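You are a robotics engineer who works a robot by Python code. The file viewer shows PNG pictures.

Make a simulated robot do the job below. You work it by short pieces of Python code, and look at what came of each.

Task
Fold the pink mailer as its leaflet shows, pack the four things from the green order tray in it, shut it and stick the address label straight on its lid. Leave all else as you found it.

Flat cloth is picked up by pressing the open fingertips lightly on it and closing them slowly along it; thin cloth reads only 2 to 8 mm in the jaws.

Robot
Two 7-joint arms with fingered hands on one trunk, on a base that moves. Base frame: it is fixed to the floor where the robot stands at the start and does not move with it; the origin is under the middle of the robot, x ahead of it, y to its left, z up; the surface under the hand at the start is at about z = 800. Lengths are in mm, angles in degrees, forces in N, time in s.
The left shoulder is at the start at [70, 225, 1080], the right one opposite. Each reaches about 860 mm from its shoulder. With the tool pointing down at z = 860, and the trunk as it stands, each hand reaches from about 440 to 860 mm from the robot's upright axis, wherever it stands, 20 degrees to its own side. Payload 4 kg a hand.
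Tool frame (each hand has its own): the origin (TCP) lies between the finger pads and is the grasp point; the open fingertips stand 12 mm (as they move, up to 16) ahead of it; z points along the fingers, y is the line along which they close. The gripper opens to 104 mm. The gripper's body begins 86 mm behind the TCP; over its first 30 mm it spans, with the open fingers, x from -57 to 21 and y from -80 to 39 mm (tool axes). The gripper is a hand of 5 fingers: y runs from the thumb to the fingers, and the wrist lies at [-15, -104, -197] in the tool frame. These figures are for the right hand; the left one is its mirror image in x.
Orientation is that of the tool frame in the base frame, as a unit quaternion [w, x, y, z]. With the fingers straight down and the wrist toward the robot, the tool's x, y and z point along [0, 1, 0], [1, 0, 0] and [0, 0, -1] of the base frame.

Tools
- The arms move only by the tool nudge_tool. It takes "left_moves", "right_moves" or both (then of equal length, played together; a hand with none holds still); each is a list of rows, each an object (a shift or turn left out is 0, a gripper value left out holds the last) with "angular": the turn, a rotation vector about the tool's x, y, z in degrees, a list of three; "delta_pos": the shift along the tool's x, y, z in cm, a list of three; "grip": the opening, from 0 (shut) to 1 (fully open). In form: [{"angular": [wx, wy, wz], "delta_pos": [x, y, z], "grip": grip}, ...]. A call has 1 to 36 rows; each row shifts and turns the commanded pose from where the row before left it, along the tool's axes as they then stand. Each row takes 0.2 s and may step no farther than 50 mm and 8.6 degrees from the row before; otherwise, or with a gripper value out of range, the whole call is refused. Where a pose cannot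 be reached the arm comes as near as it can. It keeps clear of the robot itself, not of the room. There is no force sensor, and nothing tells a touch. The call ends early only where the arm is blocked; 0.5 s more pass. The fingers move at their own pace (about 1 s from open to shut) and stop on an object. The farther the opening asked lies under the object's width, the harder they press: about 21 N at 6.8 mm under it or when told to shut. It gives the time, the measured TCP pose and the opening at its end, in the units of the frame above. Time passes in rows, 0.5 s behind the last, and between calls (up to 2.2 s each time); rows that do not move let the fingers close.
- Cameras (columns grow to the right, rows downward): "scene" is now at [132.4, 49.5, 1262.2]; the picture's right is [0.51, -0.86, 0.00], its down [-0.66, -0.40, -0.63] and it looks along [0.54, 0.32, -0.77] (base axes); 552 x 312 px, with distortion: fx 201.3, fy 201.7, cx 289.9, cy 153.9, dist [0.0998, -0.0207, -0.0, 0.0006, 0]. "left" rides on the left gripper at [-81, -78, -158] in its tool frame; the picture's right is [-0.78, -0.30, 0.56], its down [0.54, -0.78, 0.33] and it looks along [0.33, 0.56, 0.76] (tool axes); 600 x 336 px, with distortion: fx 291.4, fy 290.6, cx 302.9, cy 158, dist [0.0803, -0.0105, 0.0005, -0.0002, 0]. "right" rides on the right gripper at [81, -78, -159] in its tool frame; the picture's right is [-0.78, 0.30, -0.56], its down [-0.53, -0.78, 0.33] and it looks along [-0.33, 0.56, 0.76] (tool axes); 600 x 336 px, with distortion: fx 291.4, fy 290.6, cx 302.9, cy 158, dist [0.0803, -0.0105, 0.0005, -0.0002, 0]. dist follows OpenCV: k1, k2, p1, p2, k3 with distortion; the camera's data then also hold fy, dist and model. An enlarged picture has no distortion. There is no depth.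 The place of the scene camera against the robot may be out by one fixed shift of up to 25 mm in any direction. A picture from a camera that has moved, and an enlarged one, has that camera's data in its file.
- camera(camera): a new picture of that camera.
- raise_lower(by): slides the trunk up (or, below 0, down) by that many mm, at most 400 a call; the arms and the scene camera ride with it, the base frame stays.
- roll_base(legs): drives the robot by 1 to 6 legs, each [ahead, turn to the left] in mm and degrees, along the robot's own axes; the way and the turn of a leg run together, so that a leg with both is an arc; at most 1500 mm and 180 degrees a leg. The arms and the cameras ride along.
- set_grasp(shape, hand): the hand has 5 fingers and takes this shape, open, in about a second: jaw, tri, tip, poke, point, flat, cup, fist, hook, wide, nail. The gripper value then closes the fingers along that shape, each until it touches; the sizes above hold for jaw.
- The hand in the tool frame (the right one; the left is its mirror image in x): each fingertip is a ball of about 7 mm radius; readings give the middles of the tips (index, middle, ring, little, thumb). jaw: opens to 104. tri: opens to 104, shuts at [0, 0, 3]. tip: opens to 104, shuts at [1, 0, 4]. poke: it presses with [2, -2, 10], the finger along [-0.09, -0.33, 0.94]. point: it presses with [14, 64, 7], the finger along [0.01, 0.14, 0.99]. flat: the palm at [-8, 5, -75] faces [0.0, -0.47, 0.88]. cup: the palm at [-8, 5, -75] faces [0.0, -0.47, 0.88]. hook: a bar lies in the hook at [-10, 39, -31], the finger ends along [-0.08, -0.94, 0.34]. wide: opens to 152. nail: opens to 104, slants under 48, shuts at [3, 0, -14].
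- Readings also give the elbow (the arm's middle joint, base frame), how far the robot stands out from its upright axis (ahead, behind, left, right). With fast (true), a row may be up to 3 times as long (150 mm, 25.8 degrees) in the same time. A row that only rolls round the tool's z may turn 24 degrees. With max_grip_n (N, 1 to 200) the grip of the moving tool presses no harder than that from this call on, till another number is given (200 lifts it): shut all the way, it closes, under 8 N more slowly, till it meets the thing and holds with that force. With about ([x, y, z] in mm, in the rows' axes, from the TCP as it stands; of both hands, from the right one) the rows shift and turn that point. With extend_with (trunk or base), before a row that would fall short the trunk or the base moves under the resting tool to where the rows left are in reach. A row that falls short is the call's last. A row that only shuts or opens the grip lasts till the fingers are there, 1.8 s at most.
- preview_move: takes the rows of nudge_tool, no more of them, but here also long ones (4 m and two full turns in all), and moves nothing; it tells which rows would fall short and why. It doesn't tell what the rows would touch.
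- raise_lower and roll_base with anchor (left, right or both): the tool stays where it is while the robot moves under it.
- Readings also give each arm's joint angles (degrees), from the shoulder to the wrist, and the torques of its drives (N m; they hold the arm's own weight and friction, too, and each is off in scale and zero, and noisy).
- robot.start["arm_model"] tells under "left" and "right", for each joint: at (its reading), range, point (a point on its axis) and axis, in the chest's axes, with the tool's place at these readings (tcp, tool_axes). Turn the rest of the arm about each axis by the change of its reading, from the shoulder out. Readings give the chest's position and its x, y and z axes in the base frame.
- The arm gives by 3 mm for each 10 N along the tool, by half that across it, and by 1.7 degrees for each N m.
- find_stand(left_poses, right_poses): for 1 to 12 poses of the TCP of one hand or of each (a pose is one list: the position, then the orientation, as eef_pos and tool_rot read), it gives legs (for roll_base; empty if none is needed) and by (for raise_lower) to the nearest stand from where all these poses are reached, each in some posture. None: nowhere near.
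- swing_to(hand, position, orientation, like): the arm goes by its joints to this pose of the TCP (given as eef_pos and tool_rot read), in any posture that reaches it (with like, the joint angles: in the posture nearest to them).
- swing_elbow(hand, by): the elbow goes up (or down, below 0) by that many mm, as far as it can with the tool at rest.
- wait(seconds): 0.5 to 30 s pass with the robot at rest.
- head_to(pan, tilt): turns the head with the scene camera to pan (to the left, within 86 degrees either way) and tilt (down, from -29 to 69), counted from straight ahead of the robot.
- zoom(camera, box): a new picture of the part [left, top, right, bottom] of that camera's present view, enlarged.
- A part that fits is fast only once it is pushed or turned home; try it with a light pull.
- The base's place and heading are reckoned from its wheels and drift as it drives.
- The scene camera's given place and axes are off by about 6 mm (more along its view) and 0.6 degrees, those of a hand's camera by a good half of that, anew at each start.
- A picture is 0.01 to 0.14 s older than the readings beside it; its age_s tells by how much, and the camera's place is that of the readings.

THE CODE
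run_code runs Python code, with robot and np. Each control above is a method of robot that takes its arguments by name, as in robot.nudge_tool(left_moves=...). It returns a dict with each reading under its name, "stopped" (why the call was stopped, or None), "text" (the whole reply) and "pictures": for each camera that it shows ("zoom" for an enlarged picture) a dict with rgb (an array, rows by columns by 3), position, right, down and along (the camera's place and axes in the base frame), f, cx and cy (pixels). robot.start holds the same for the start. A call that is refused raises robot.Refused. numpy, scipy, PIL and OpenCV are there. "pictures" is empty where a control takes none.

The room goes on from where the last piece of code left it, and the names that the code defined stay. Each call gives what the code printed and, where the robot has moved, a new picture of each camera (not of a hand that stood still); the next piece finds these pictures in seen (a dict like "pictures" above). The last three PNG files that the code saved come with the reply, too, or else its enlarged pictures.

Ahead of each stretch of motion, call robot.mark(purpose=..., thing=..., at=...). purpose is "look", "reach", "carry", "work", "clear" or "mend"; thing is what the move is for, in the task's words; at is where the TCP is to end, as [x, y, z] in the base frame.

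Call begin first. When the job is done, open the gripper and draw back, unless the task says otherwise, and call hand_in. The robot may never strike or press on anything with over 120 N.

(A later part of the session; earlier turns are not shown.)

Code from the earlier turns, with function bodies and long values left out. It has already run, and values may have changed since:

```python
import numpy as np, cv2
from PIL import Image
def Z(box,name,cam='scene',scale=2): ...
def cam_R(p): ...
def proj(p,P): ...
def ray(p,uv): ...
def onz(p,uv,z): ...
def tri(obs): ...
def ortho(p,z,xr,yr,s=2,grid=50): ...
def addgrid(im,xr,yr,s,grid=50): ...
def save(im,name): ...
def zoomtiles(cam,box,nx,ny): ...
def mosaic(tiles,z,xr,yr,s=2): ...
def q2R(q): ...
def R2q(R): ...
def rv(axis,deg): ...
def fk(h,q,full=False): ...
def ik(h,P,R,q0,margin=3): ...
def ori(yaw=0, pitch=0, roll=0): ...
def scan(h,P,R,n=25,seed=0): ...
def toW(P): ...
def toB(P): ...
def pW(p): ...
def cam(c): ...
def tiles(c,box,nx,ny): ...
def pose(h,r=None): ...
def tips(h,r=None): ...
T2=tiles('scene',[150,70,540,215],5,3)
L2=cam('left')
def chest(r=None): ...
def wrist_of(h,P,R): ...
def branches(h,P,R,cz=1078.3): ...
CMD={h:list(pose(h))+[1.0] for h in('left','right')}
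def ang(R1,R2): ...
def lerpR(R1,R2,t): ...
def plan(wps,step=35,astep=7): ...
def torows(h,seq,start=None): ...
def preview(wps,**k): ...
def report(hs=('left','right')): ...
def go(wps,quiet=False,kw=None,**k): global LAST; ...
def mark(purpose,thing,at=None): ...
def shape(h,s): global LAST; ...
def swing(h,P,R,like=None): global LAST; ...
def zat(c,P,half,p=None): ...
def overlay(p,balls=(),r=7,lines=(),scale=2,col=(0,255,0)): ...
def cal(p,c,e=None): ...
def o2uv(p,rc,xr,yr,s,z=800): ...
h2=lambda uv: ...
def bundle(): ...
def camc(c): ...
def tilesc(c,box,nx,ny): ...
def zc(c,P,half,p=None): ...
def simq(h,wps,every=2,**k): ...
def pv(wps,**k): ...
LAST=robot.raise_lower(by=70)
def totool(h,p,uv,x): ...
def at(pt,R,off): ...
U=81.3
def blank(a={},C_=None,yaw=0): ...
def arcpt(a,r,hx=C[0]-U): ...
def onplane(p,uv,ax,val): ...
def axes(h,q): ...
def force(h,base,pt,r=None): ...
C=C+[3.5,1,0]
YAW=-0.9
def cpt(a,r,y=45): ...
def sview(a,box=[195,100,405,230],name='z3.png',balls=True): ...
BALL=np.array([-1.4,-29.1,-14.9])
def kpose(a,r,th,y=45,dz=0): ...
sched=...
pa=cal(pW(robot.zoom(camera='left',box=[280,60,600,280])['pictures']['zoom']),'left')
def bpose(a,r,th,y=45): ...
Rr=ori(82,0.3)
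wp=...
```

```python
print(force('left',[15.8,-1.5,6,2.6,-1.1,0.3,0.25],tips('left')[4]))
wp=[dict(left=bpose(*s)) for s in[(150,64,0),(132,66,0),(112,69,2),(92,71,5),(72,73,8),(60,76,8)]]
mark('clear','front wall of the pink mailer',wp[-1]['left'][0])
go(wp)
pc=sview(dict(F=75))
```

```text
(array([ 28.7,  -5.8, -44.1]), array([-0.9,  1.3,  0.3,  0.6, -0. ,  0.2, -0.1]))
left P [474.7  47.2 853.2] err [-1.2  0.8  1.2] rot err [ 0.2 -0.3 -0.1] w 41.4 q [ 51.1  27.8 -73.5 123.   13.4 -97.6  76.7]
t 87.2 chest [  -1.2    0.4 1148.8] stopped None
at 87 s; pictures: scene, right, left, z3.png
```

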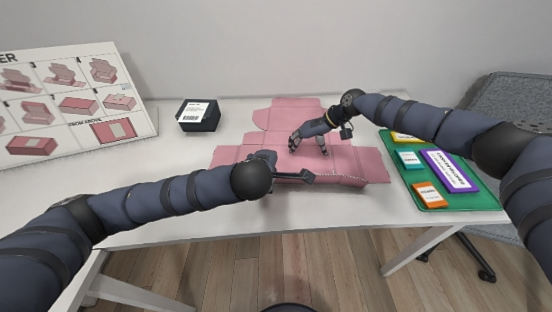

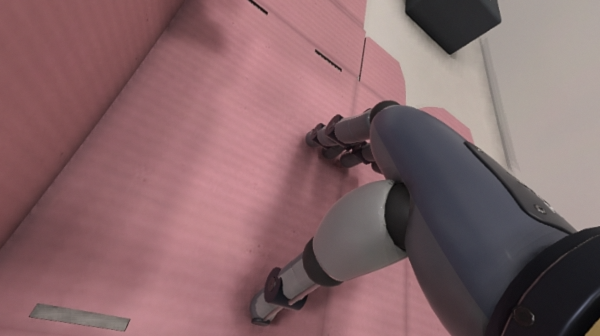

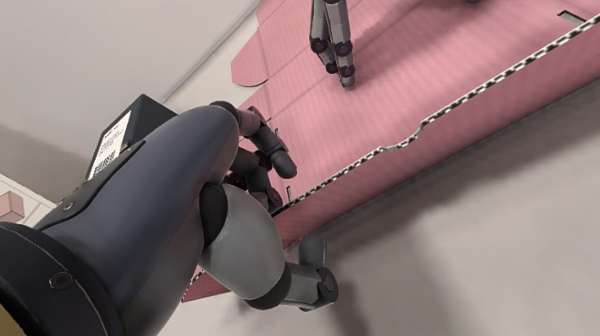

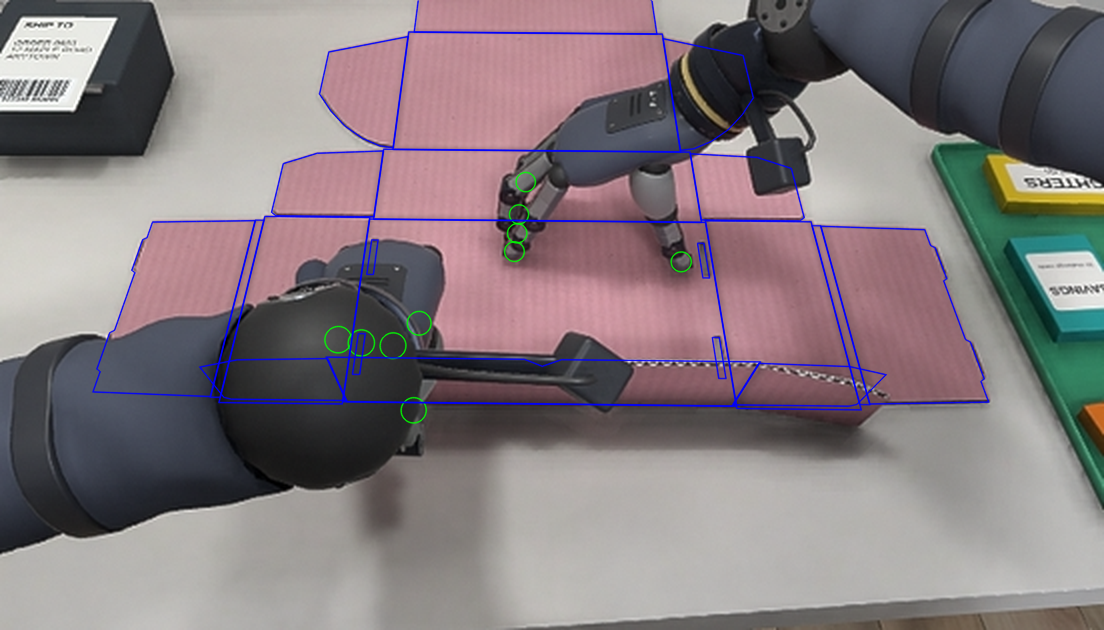

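```python
wp=[dict(left=((478,50,900),ori(-3,6),None),right=((608,-71,824),None,None)),
    dict(left=((545,110,905),ori(-35,6),None),right=((592,-66,830),ori(79,0),None)),
    dict(left=((618,168,865),ori(-75,6),None),right=((578,-62,830),ori(76,0),None))]
r=pv(wp)
mark('reach','back wall of the pink mailer',(698,168,865))
go(wp)
c0=chest()
LAST=robot.roll_base(legs=[[80,0]],anchor='right'); print(LAST['text'])
```

```text
13 rows; every row is in reach
left P [619.1 169.  865. ] err [1.1 1.  0. ] rot err [ 0.  -0.2  0.1] w 41.6 q [ 62.2  37.7 -58.8  71.1  98.9 -67.  -54.4]
right P [576.9 -61.7 829.9] err [-1.1  0.3 -0.1] rot err [-0.2 -0.2 -0.2] w 100.2 q [ 82.1  31.8 -99.6  80.4 107.9 -43.5 -38.1]
t 90.9 chest [  -0.1    0.  1150.4] stopped None
time: 93.0
left_eef_pos: [514.8, 332.6, 865.3]
left_tool_rot: [0.051, 0.96, 0.276, 0.016]
left_gripper_width: 41.6
left_shape: nail
left_fingertips: [[-1.3, 28.7, -14.7], [9.1, -4.0, -47.0], [25.2, -6.8, -55.2], [36.7, -8.0, -61.0], [-1.0, -27.8, -15.4]]
left_joint angles: [62.9, 38.0, -60.3, 70.9, 100.0, -66.3, -54.6]
left_joint torques: [17.41, 0.85, 6.13, 2.33, 0.52, 0.52, 0.22]
left_elbow: [150.4, 479.7, 1035.1]
right_eef_pos: [466.3, 76.2, 828.6]
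right_tool_rot: [0.002, -0.024, 1.0, -0.001]
right_gripper_width: 100.2
right_shape: jaw
right_fingertips: [[6.3, 58.4, 2.9], [-12.3, 58.7, 3.5], [-28.0, 59.4, -0.1], [-43.0, 56.8, -19.0], [-0.1, -59.8, 1.5]]
right_joint angles: [85.5, 39.5, -106.0, 100.9, 95.2, -36.5, -20.5]
right_joint torques: [16.63, -0.72, 8.51, 0.2, 0.11, 0.68, -0.13]
right_elbow: [414.4, -314.1, 1125.6]
trunk travel left (down, up): [-646.0, 294.0]
robot x, y, heading: [-29.3, -10.7, 16.9]
stands out: [684.0, 270.0, 492.0, 494.0]
chest position: [-27.9, -7.9, 1151.5]
chest axes: [[0.9565, 0.2918, -0.0009], [-0.2918, 0.9565, 0.0], [0.0008, 0.0003, 1.0]]
head pan, tilt: [0.0, 47.9]
at 93 s; pictures: scene, right, left
```

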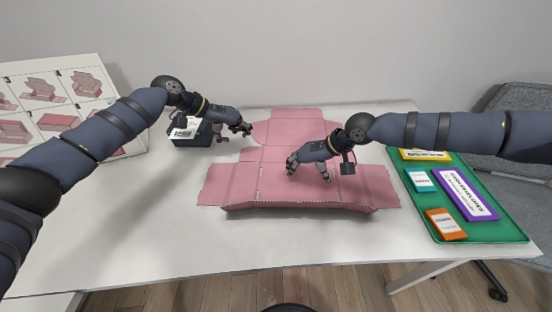

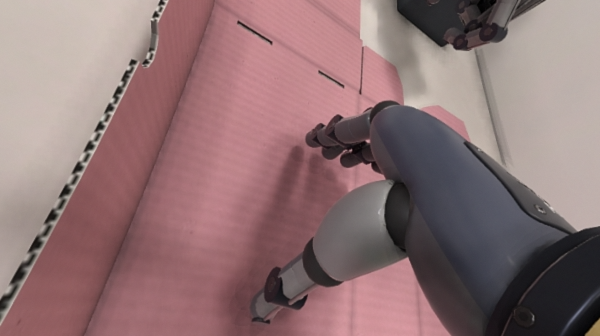

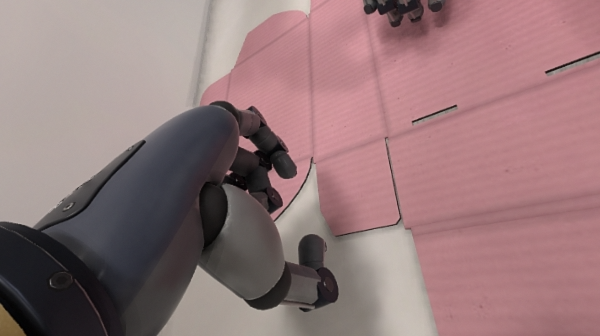

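```python
CMD['left'][0]=CMD['left'][0]+[80,0,0]
report()
ANG=dict(F=74,eFR=-12,eFL=-12)
def hview(h,box,a=None,name='z1.png',balls=True,only=None):
    p=cal(pW(robot.zoom(camera=h,box=box)['pictures']['zoom']),h)
    L=[] if a is None else [v for k,v in blank(a,C,YAW).items() if only is None or k in only]
    save(overlay(p,np.r_[tips('right'),tips('left')] if balls else (),lines=L),name); return p
pc=sview(ANG,box=[180,95,420,235])
pa=hview('left',[270,60,600,260],ANG,'z1.png')
pb=hview('right',[100,0,420,180],ANG,'z2.png')
```

```text
left P [699.  168.2 865.3] err [1.  0.2 0.3] rot err [-0.1 -0.2  0.1] w 41.6 q [ 62.9  38.  -60.3  70.9 100.  -66.3 -54.6]
right P [577.8 -62.9 828.6] err [-0.2 -0.9 -1.4] rot err [-0.2 -0.2 -0.2] w 100.2 q [  85.5   39.5 -106.   100.9   95.2  -36.5  -20.5]
t 93.0 chest [  80.5    0.8 1151.5] stopped None
at 93 s; pictures: z3.png, z1.png, z2.png
```

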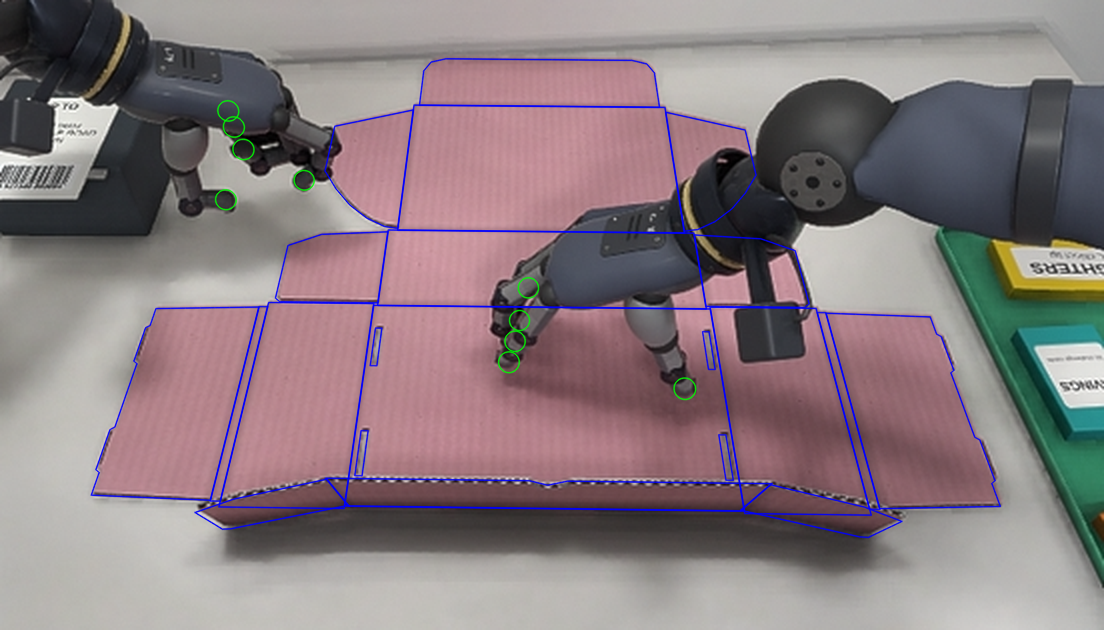

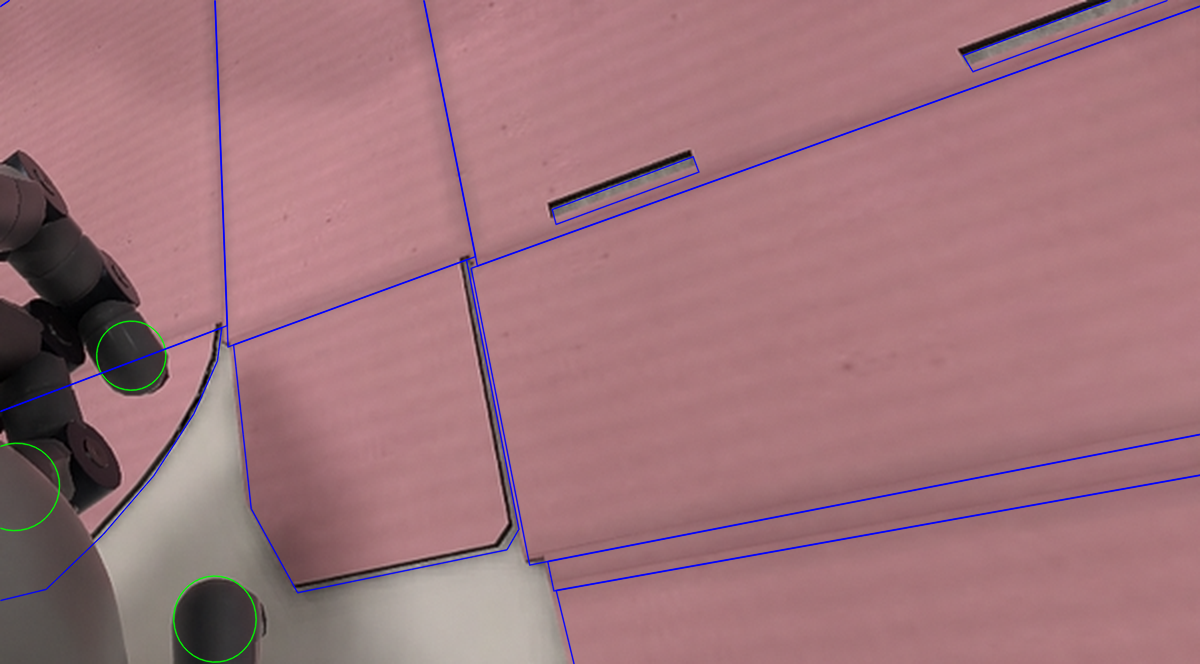

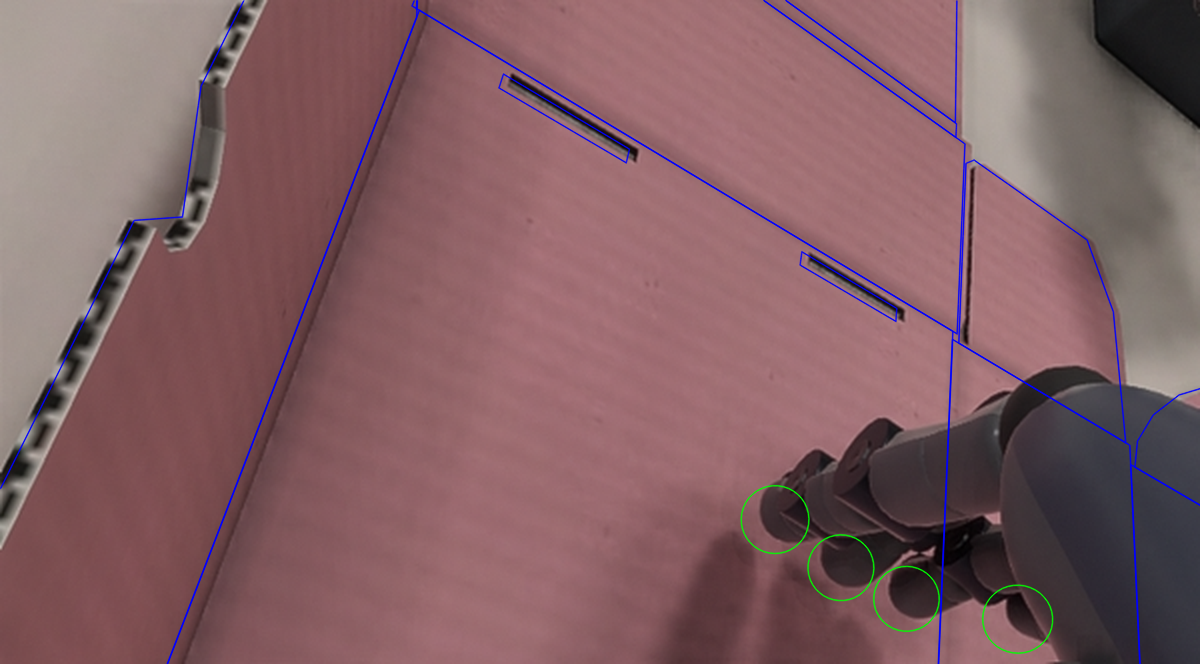

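```python
C=C+[1.2,-1.3,0]
def M(u,v,z=0): return C+rv([0,0,1],YAW)@np.array([u,v,z],float)
def Md(u,v,z=0): return rv([0,0,1],YAW)@np.array([u,v,z],float)
def mir(h,o): o=np.array(o,float); return o if h=='left' else o*[-1,1,1]
KN=np.array([-1.4,-24.2,-8.9])
def arcp(Hn,d,a,r,n=0):
    a=np.radians(a); return Hn-(r*np.cos(a)+n*np.sin(a))*d+np.array([0,0,r*np.sin(a)-n*np.cos(a)])
def hp(h,pt,R,off,g=None): return (at(pt,R,mir(h,off)),R,g)
Hn=M(U+45,122.5,-0.4); d=Md(0,-1); yw=-88
R6=ori(yw,6); E=arcp(Hn,d,0,77.5); print(E)
wp=[dict(left=hp('left',E-17*d+[0,0,14],R6,BALL),right=((578,-62,813),ori(76,0.3),None),ease=True),
    dict(left=hp('left',E-12*d+[0,0,4],R6,BALL),right=((578,-62,808),None,None),n=2),
    dict(left=hp('left',arcp(Hn,d,0,74)+[0,0,-1.3],R6,KN),n=3),dict(n=1)]
mark('reach','back wall of the pink mailer',wp[2]['left'][0])
go(wp)
pa=hview('left',[270,190,400,290],None,'z1.png',balls=False)
print(LAST['left_joint torques'],tips('left')[4])
```

```text
[702.1 168.7 802. ]
left P [705.1 143.2 796.5] err [0.7 2.9 2.1] rot err [ 0.2 -0.1  0.1] w 42.8 q [ 61.1  26.2 -60.3  51.8 101.8 -72.2 -76.6]
right P [578.9 -60.9 814. ] err [0.9 1.1 6. ] rot err [ 0.7 -0.9 -0.2] w 99.7 q [  82.7   39.6 -105.8   99.7   94.4  -34.   -22.3]
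t 95.2 chest [  77.6    0.1 1151.2] stopped None
[16.72, -3.84, 4.17, 3.17, 1.13, 0.35, 0.13] [703.1 174.8 808.2]
at 95 s; pictures: scene, right, left, z1.png
```

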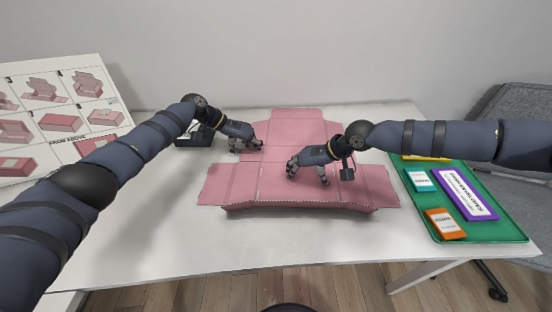

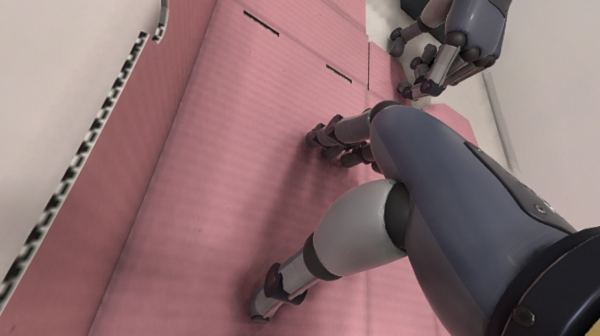

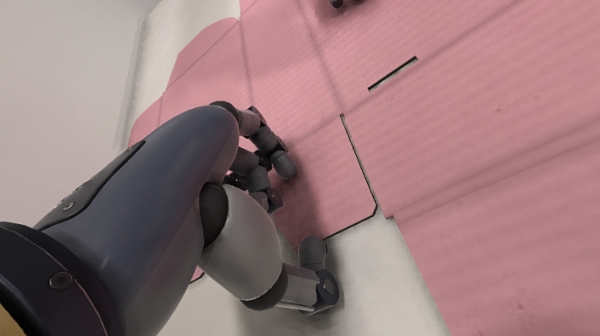

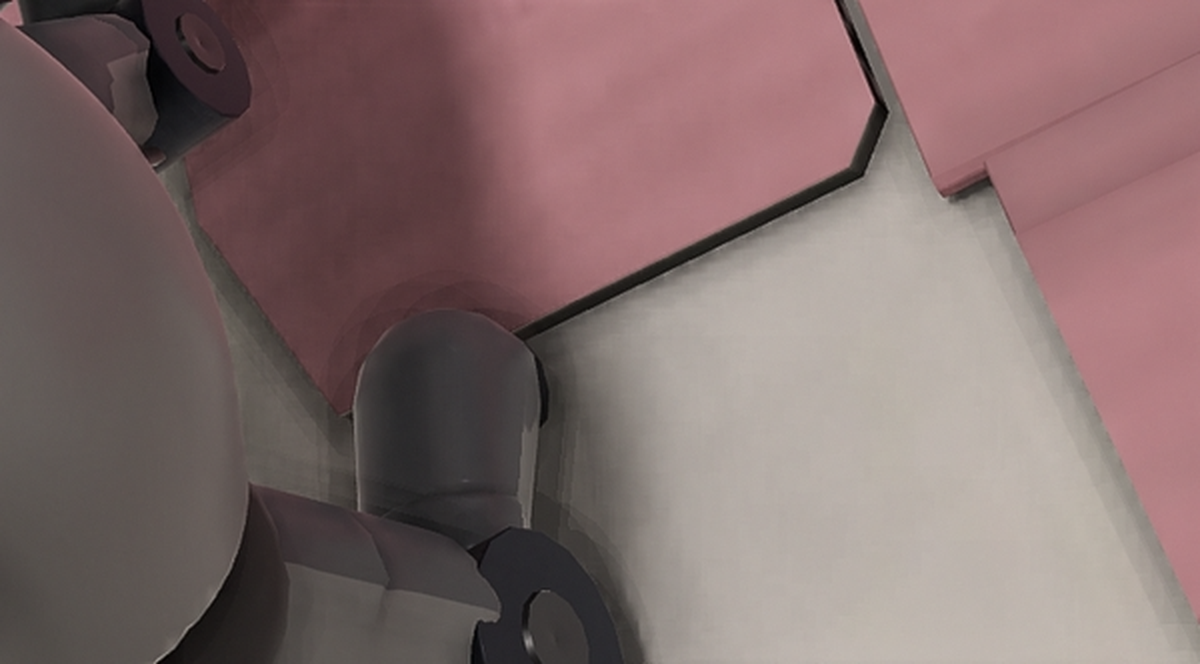

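```python
wp=[dict(left=hp('left',arcp(Hn,d,a,r),ori(yw,th),KN)) for a,r,th in[(2,74,6),(6,74,6),(13,73.5,7),(22,73.5,9),(33,73.5,12),(45,73.5,16),(58,73.5,20)]]
mark('work','back wall of the pink mailer',wp[-1]['left'][0])
go(wp)
pa=hview('left',[240,130,440,290],dict(ANG,eBL=58),'z1.png',balls=False,only=['eBL'])
pc=sview(dict(ANG,eBL=58),box=[190,95,320,175],balls=False)
print(LAST['left_joint torques'],tips('left')[4])
```

```text
left P [704.8 105.9 863.9] err [ 0.9  1.4 -0.3] rot err [-0.1  0.   0.2] w 41.9 q [ 60.3  27.4 -53.5  56.6 111.  -72.6 -75.7]
t 97.8 chest [  78.1    0.6 1150.6] stopped None
[18.73, -0.69, 4.95, 3.17, 0.82, 0.3, 0.15] [701.8 138.3 868.3]
at 98 s; pictures: scene, left, z1.png, z3.png
```

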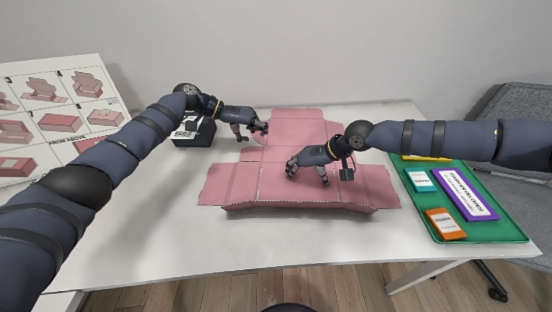

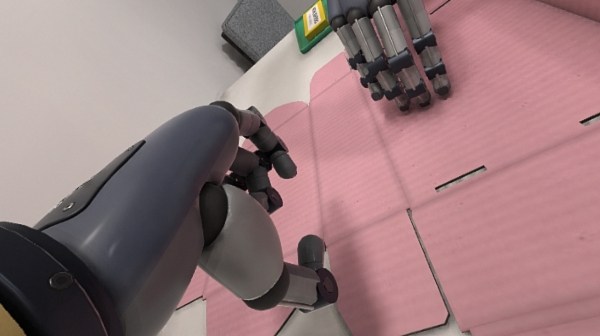

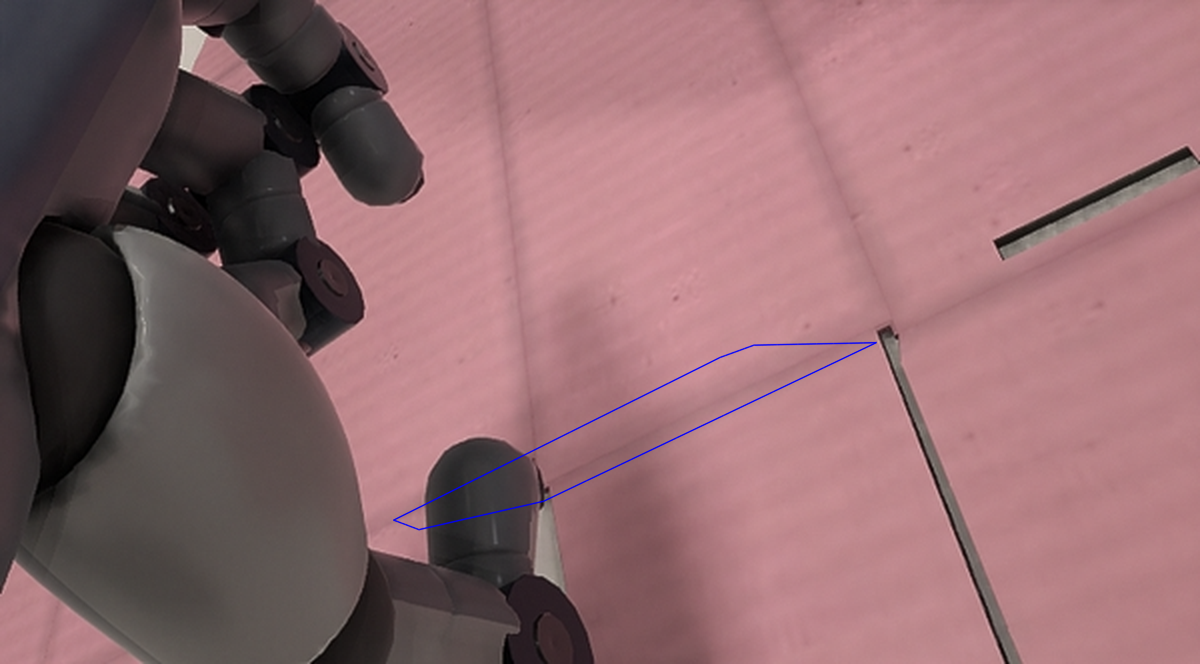

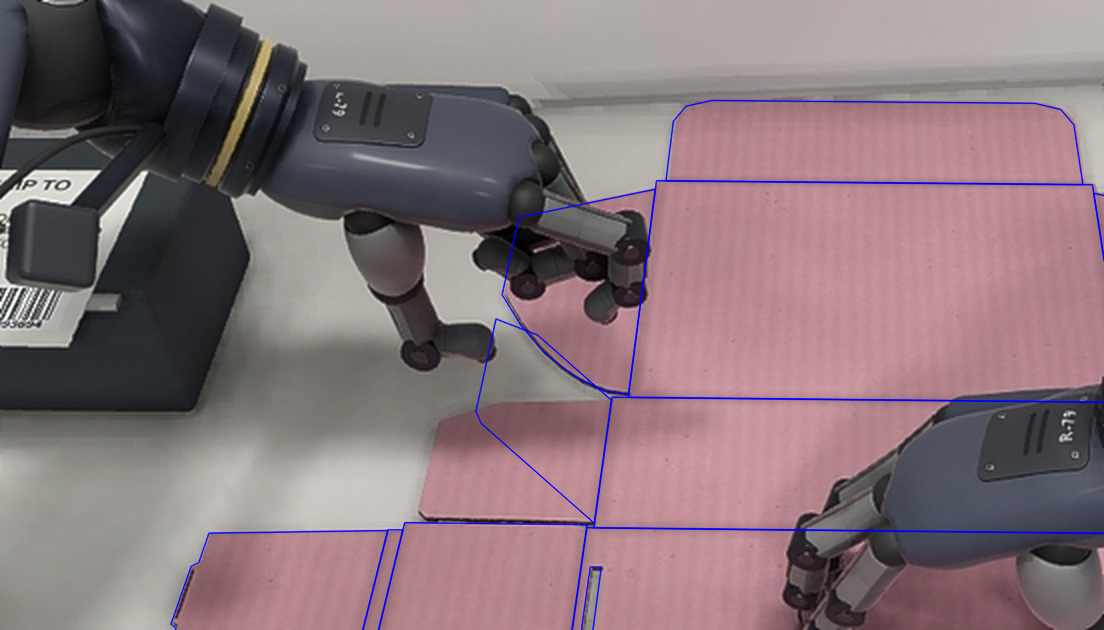

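```python
S=camc('scene'); tl=tips('left')
p=zc('scene',tl[4]+[0,3,5],14,S); im=overlay(p,tl[[4]],lines=[[tl[4]+[0,30,0],tl[4]+[0,-15,0]],[tl[4]+[0,0,15],tl[4]+[0,0,-15]]]); save(im,'z1.png')
p=zc('scene',M(U+40,185),20,S); save(overlay(p,lines=blank(ANG,C,YAW).values()),'z2.png')
p=hview('left',[330,250,480,336],ANG,'z3.png',balls=False)
```

```text
at 98 s; pictures: z1.png, z2.png, z3.png
```

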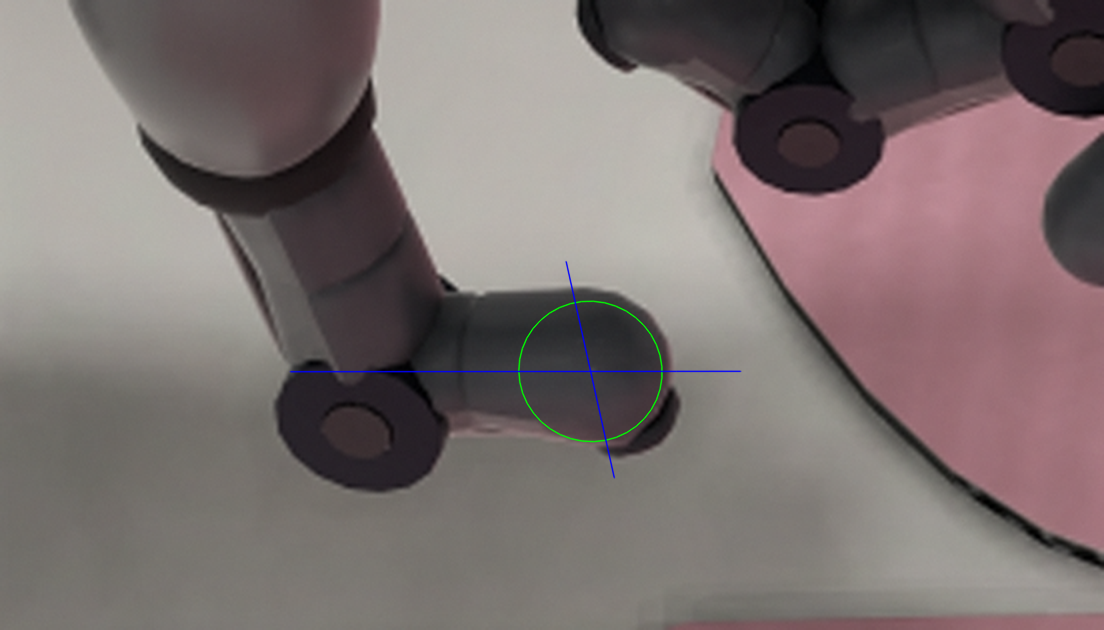

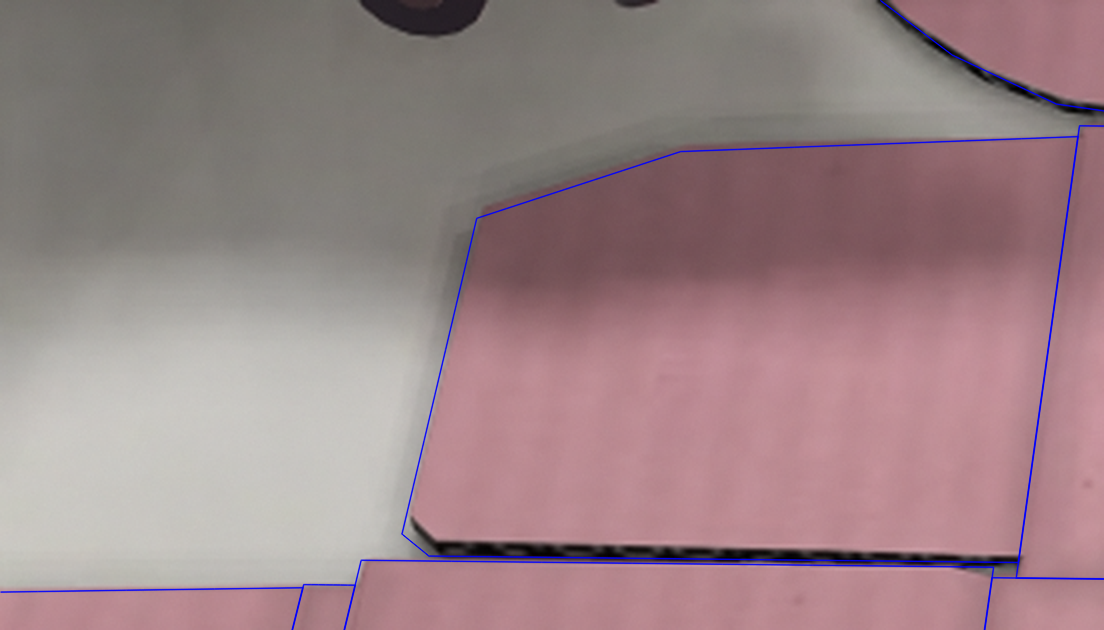

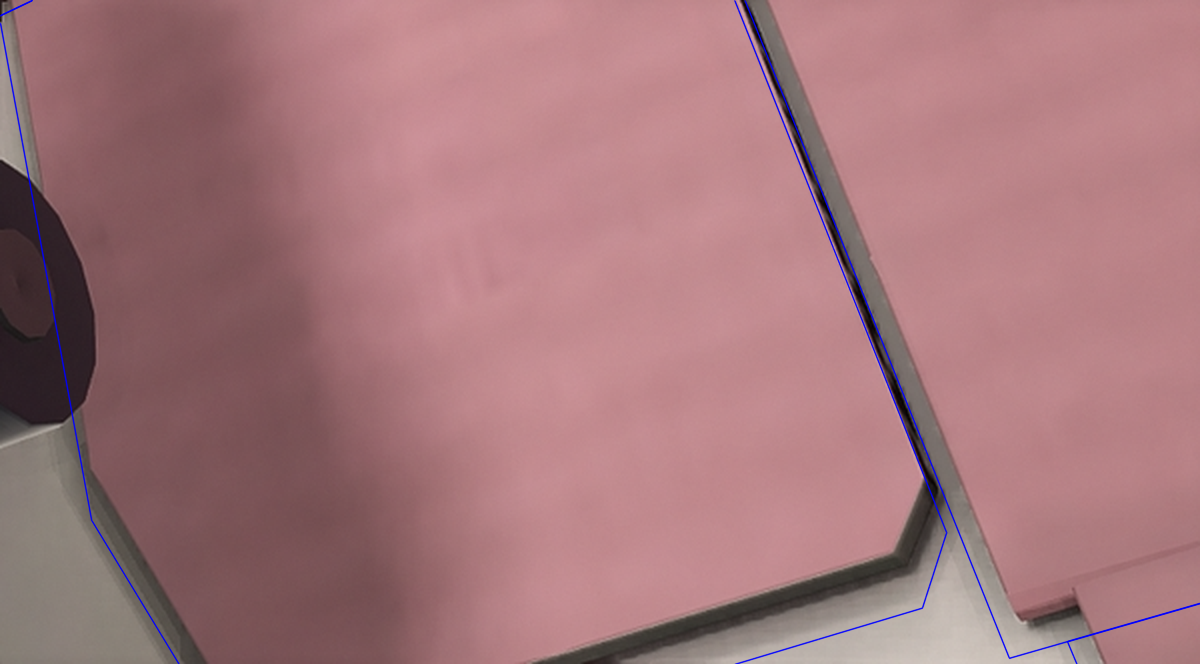

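```python
best=[cal(t,'scene') for t in T2]
Pd=np.array([770,350,850.])
t=min(best,key=lambda t:np.linalg.norm(proj(t,Pd)-[276,157]))
save(overlay(t),'z1.png'); TD=t
Ld=cal(L2,'left'); im=overlay(Ld,scale=4)[0:400,1200:1800]; save(np.array(Image.fromarray(im).resize((1200,800),Image.LANCZOS)),'z2.png')
print(t['position'],t['rgb'].shape)
```

```text
[ 141.1   -4.4 1262.9] (315, 552, 3)
at 98 s; pictures: z1.png, z2.png
```

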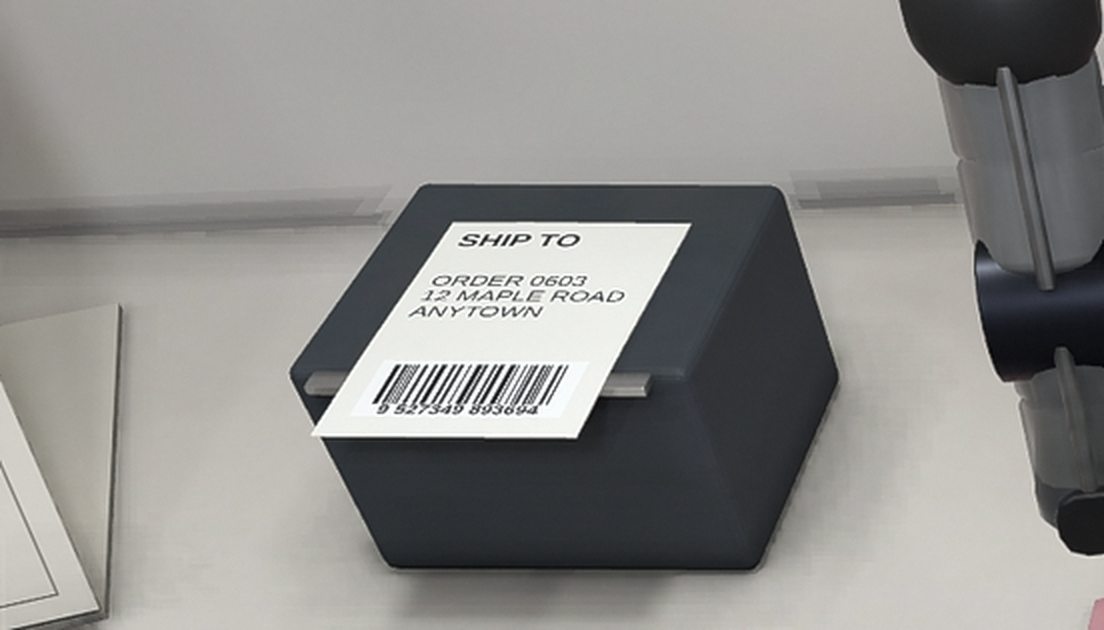

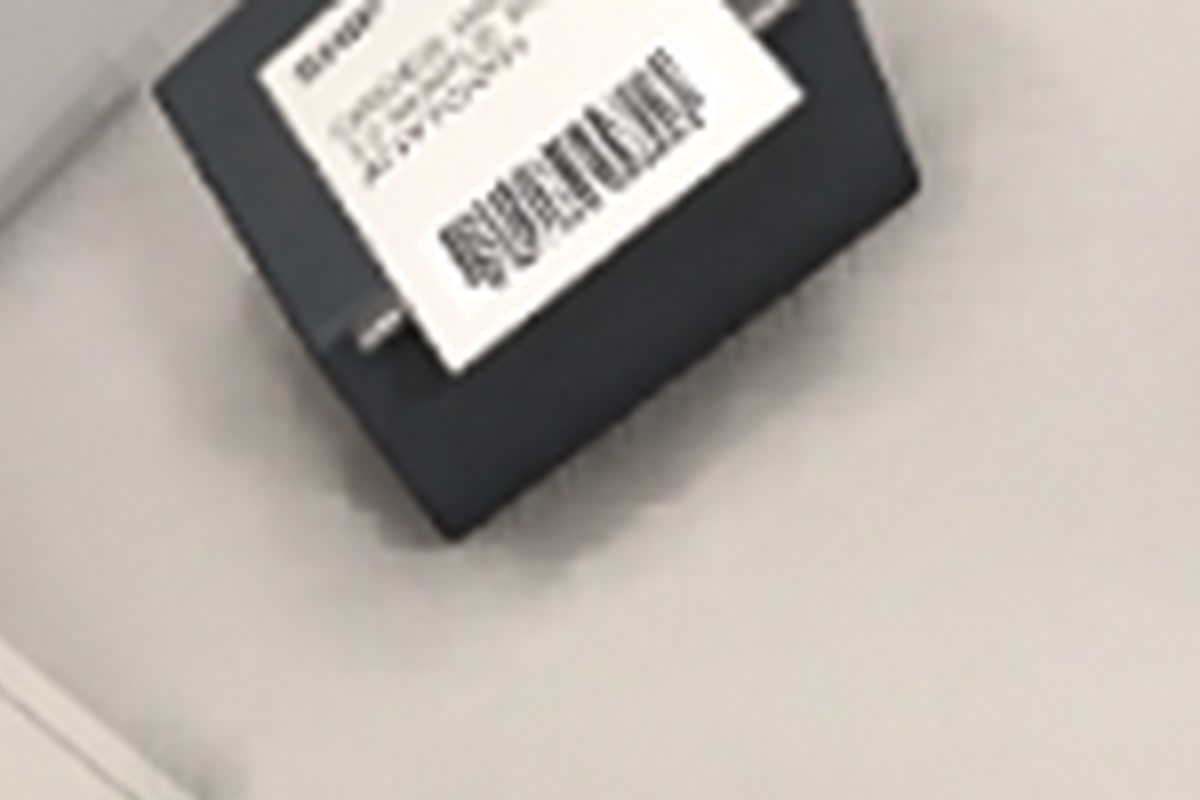

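```python
lp=lambda uv:(np.array([1200+uv[0]/2,uv[1]/2])+.25)/4-.5
for nm,a,b in[('label near left',(312,435),(455,377)),('label near right',(578,438),(805,97)),('label far left',(453,223),(257,74)),('foot left',(388,569),(453,546)),('foot right',(763,570),(922,187))]:
    print(nm,tri([(TD,h2(a)),(Ld,lp(b))]))
print(onz(TD,h2((838,380)),799.7))
```

```text
label near left (array([690.7, 376.8, 877.8]), [0.5913154764478521, 0.5913154764476911])
label near right (array([689.9, 301.2, 877.5]), [0.7925231165995164, 0.7925231165994594])
label far left (array([803. , 375.1, 879.5]), [1.362801918531943, 1.3628019185318148])
foot left (array([723.8, 397. , 805.4]), [1.8022523169021223, 1.8022523169021945])
foot right (array([725.6, 279.5, 802.9]), [1.3422862850800341, 1.3422862850800057])
[833.4 282.1 799.7]
at 98 s; pictures: none, as the robot has not moved
```

```python
KN=np.array([-1.4,-22.4,-10.1]); Hn=M(U+40,122.5,-0.4); E=arcp(Hn,d,0,77.5)
wp=[dict(left=hp('left',E-10*d+[0,0,35],ori(yw,12),BALL)),dict(left=hp('left',E-15*d+[0,0,14],R6,BALL)),
    dict(left=hp('left',E-12*d+[0,0,4],R6,BALL),n=2),
    dict(left=hp('left',arcp(Hn,d,0,72.5)+[0,0,0],R6,KN),n=3),dict(n=1)]
wp+=[dict(left=hp('left',arcp(Hn,d,a,72.5),ori(yw,th),KN)) for a,th in[(1,9),(2,12),(3.5,15),(5.5,18),(8,21),(11,23),(13,24)]]
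mark('mend','back wall of the pink mailer',wp[-1]['left'][0])
go(wp)
def side(h='left',half=20,name='z2.png',off=(0,0,0),a=None):
    t=tips(h)[4]; p=zc('scene',t+np.array(off),half,camc('scene')); save(overlay(p,lines=blank(a,C,YAW).values() if a else ()),name); return p
pa=hview('left',[270,200,380,290],None,'z1.png',balls=False); side()
print(LAST['left_joint torques'],tips('left')[4],LAST['left_fingertips'][4])
```

```text
left P [699.7 138.3 817.3] err [ 0.4  0.8 -0.9] rot err [-0.  -0.1  0.3] w 41.7 q [ 55.7  27.5 -50.4  48.9 114.9 -74.9 -87.3]
t 101.5 chest [  78.     1.1 1150.7] stopped None
[18.3, -1.54, 4.35, 4.24, 1.34, 0.01, 0.22] [696.7 170.9 819.5] [-1.7, -29.0, -15.3]
at 103 s; pictures: scene, right, left, z1.png, z2.png
```

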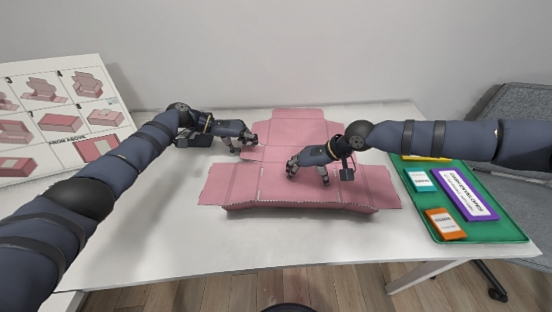

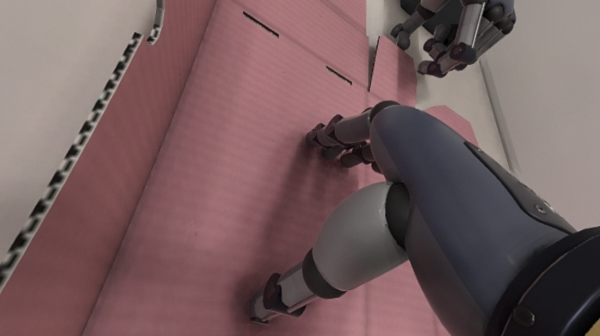

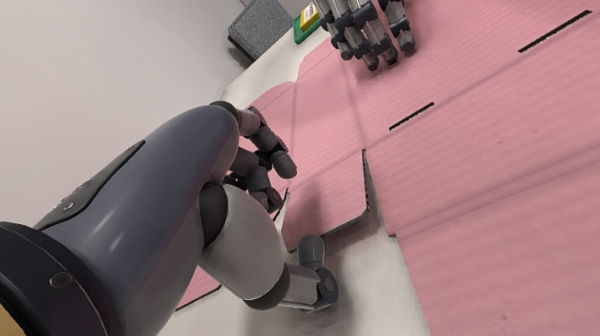

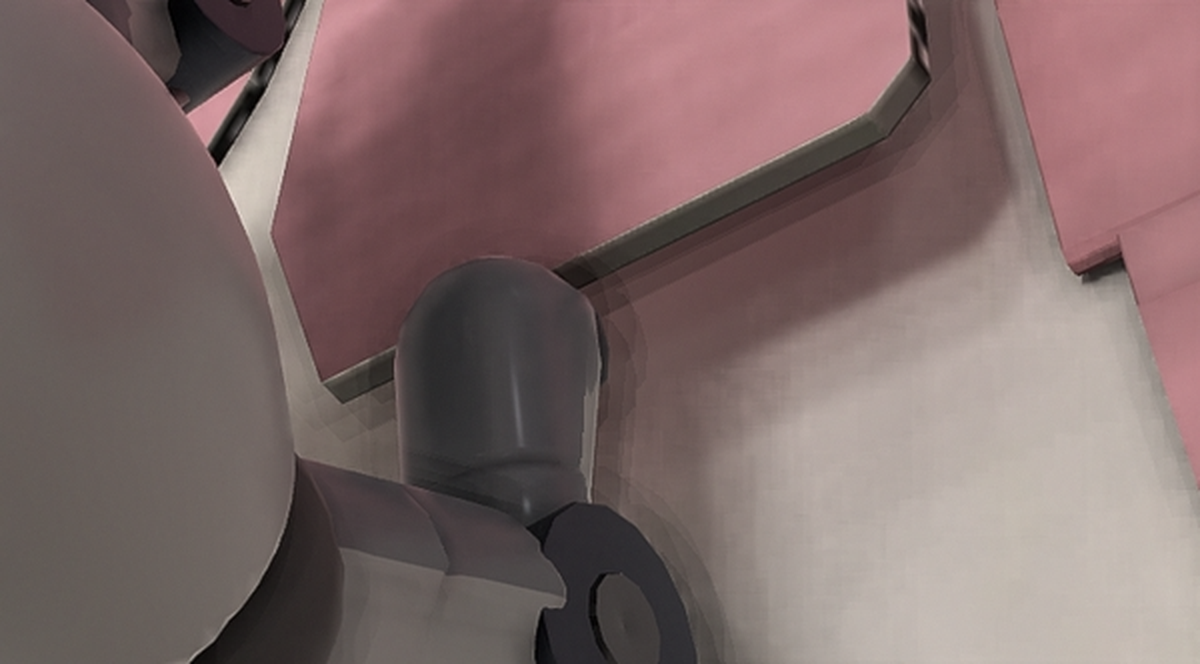

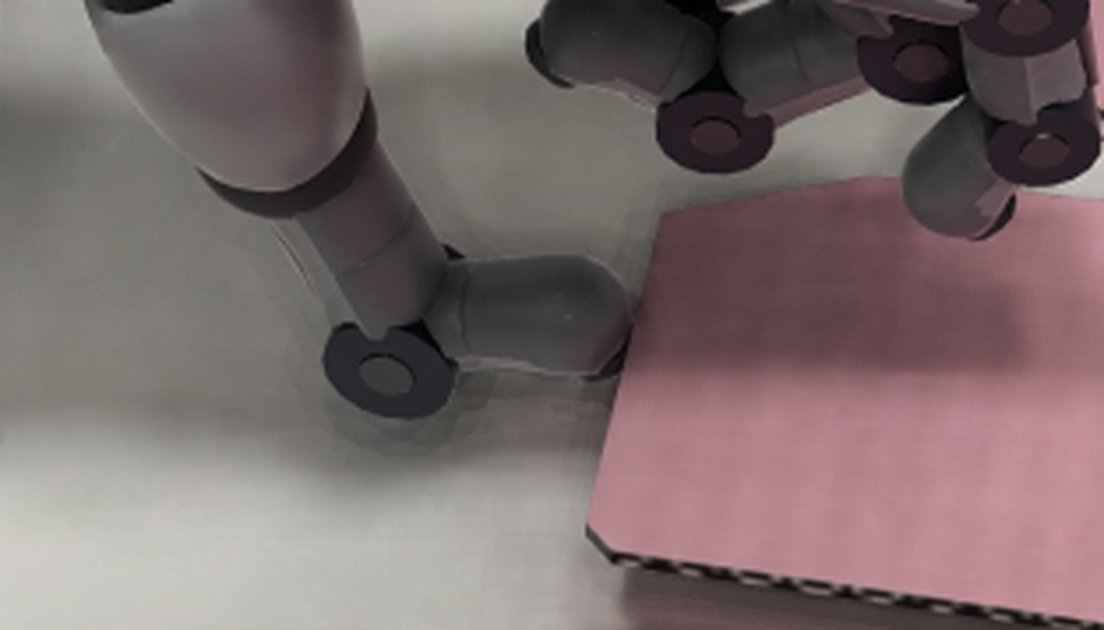

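```python
pc=sview(dict(ANG,eBL=13),box=[190,100,410,225],balls=False)
pa=hview('left',[330,20,600,270],dict(ANG,eBL=13),'z1.png',balls=False)
```

```text
at 103 s; pictures: z3.png, z1.png
```

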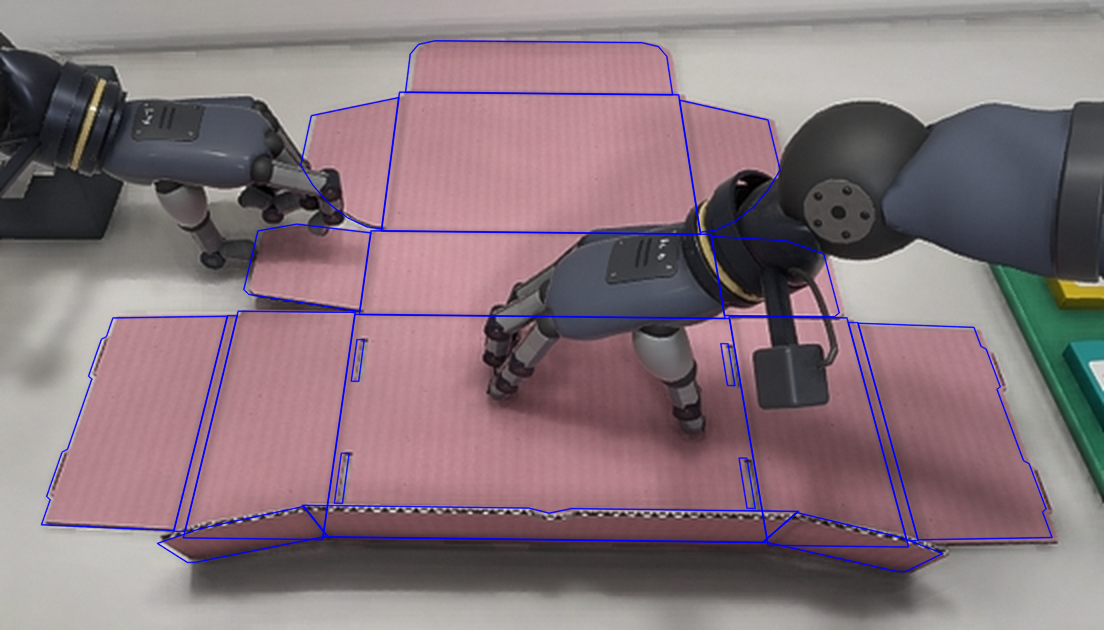

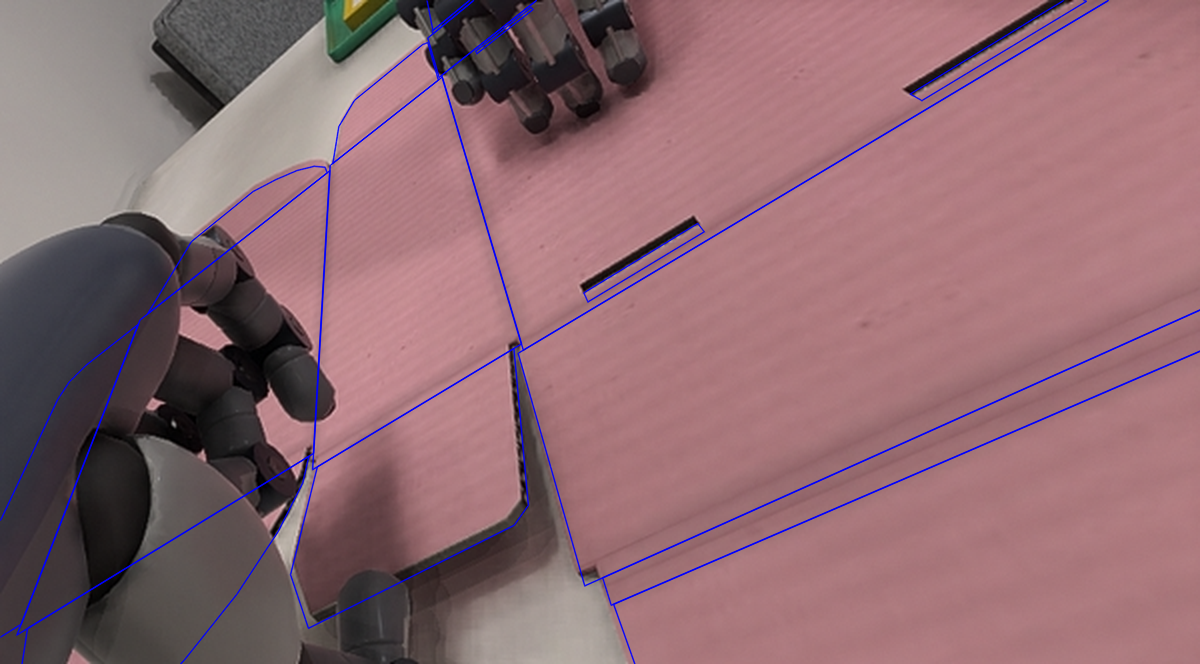

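```python
C=C+[0,-3,0]; YAW=-1.1
Hn=M(U+40,122.5,-0.4); d=Md(0,-1)
wp=[dict(left=hp('left',arcp(Hn,d,a,r),ori(yw,th),KN)) for a,r,th in[(15,74.5,25),(20,73.5,27),(27,72.5,29),(36,71.5,30),(46,70.5,30),(57,68.5,30),(68,65,28),(76,61,25)]]
mark('work','back wall of the pink mailer',wp[-1]['left'][0])
go(wp)
pa=hview('left',[240,130,440,290],dict(ANG,eBL=76),'z1.png',balls=False,only=['eBL']); side(half=35,off=(0,-15,-10),a=dict(ANG,eBL=76))
print(LAST['left_joint torques'],tips('left')[4],LAST['left_fingertips'][4])
```

```text
left P [699.7  78.6 861.8] err [0.8 0.5 0.3] rot err [-0.  -0.4 -0.2] w 42.1 q [ 58.   25.7 -52.3  57.  113.9 -70.2 -77.8]
t 104.8 chest [  78.2    0.4 1150.4] stopped None
[18.37, -0.12, 5.05, 3.13, 0.99, 0.34, 0.09] [696.9 111.2 863.4] [-1.7, -29.0, -15.3]
at 107 s; pictures: scene, right, left, z1.png, z2.png
```

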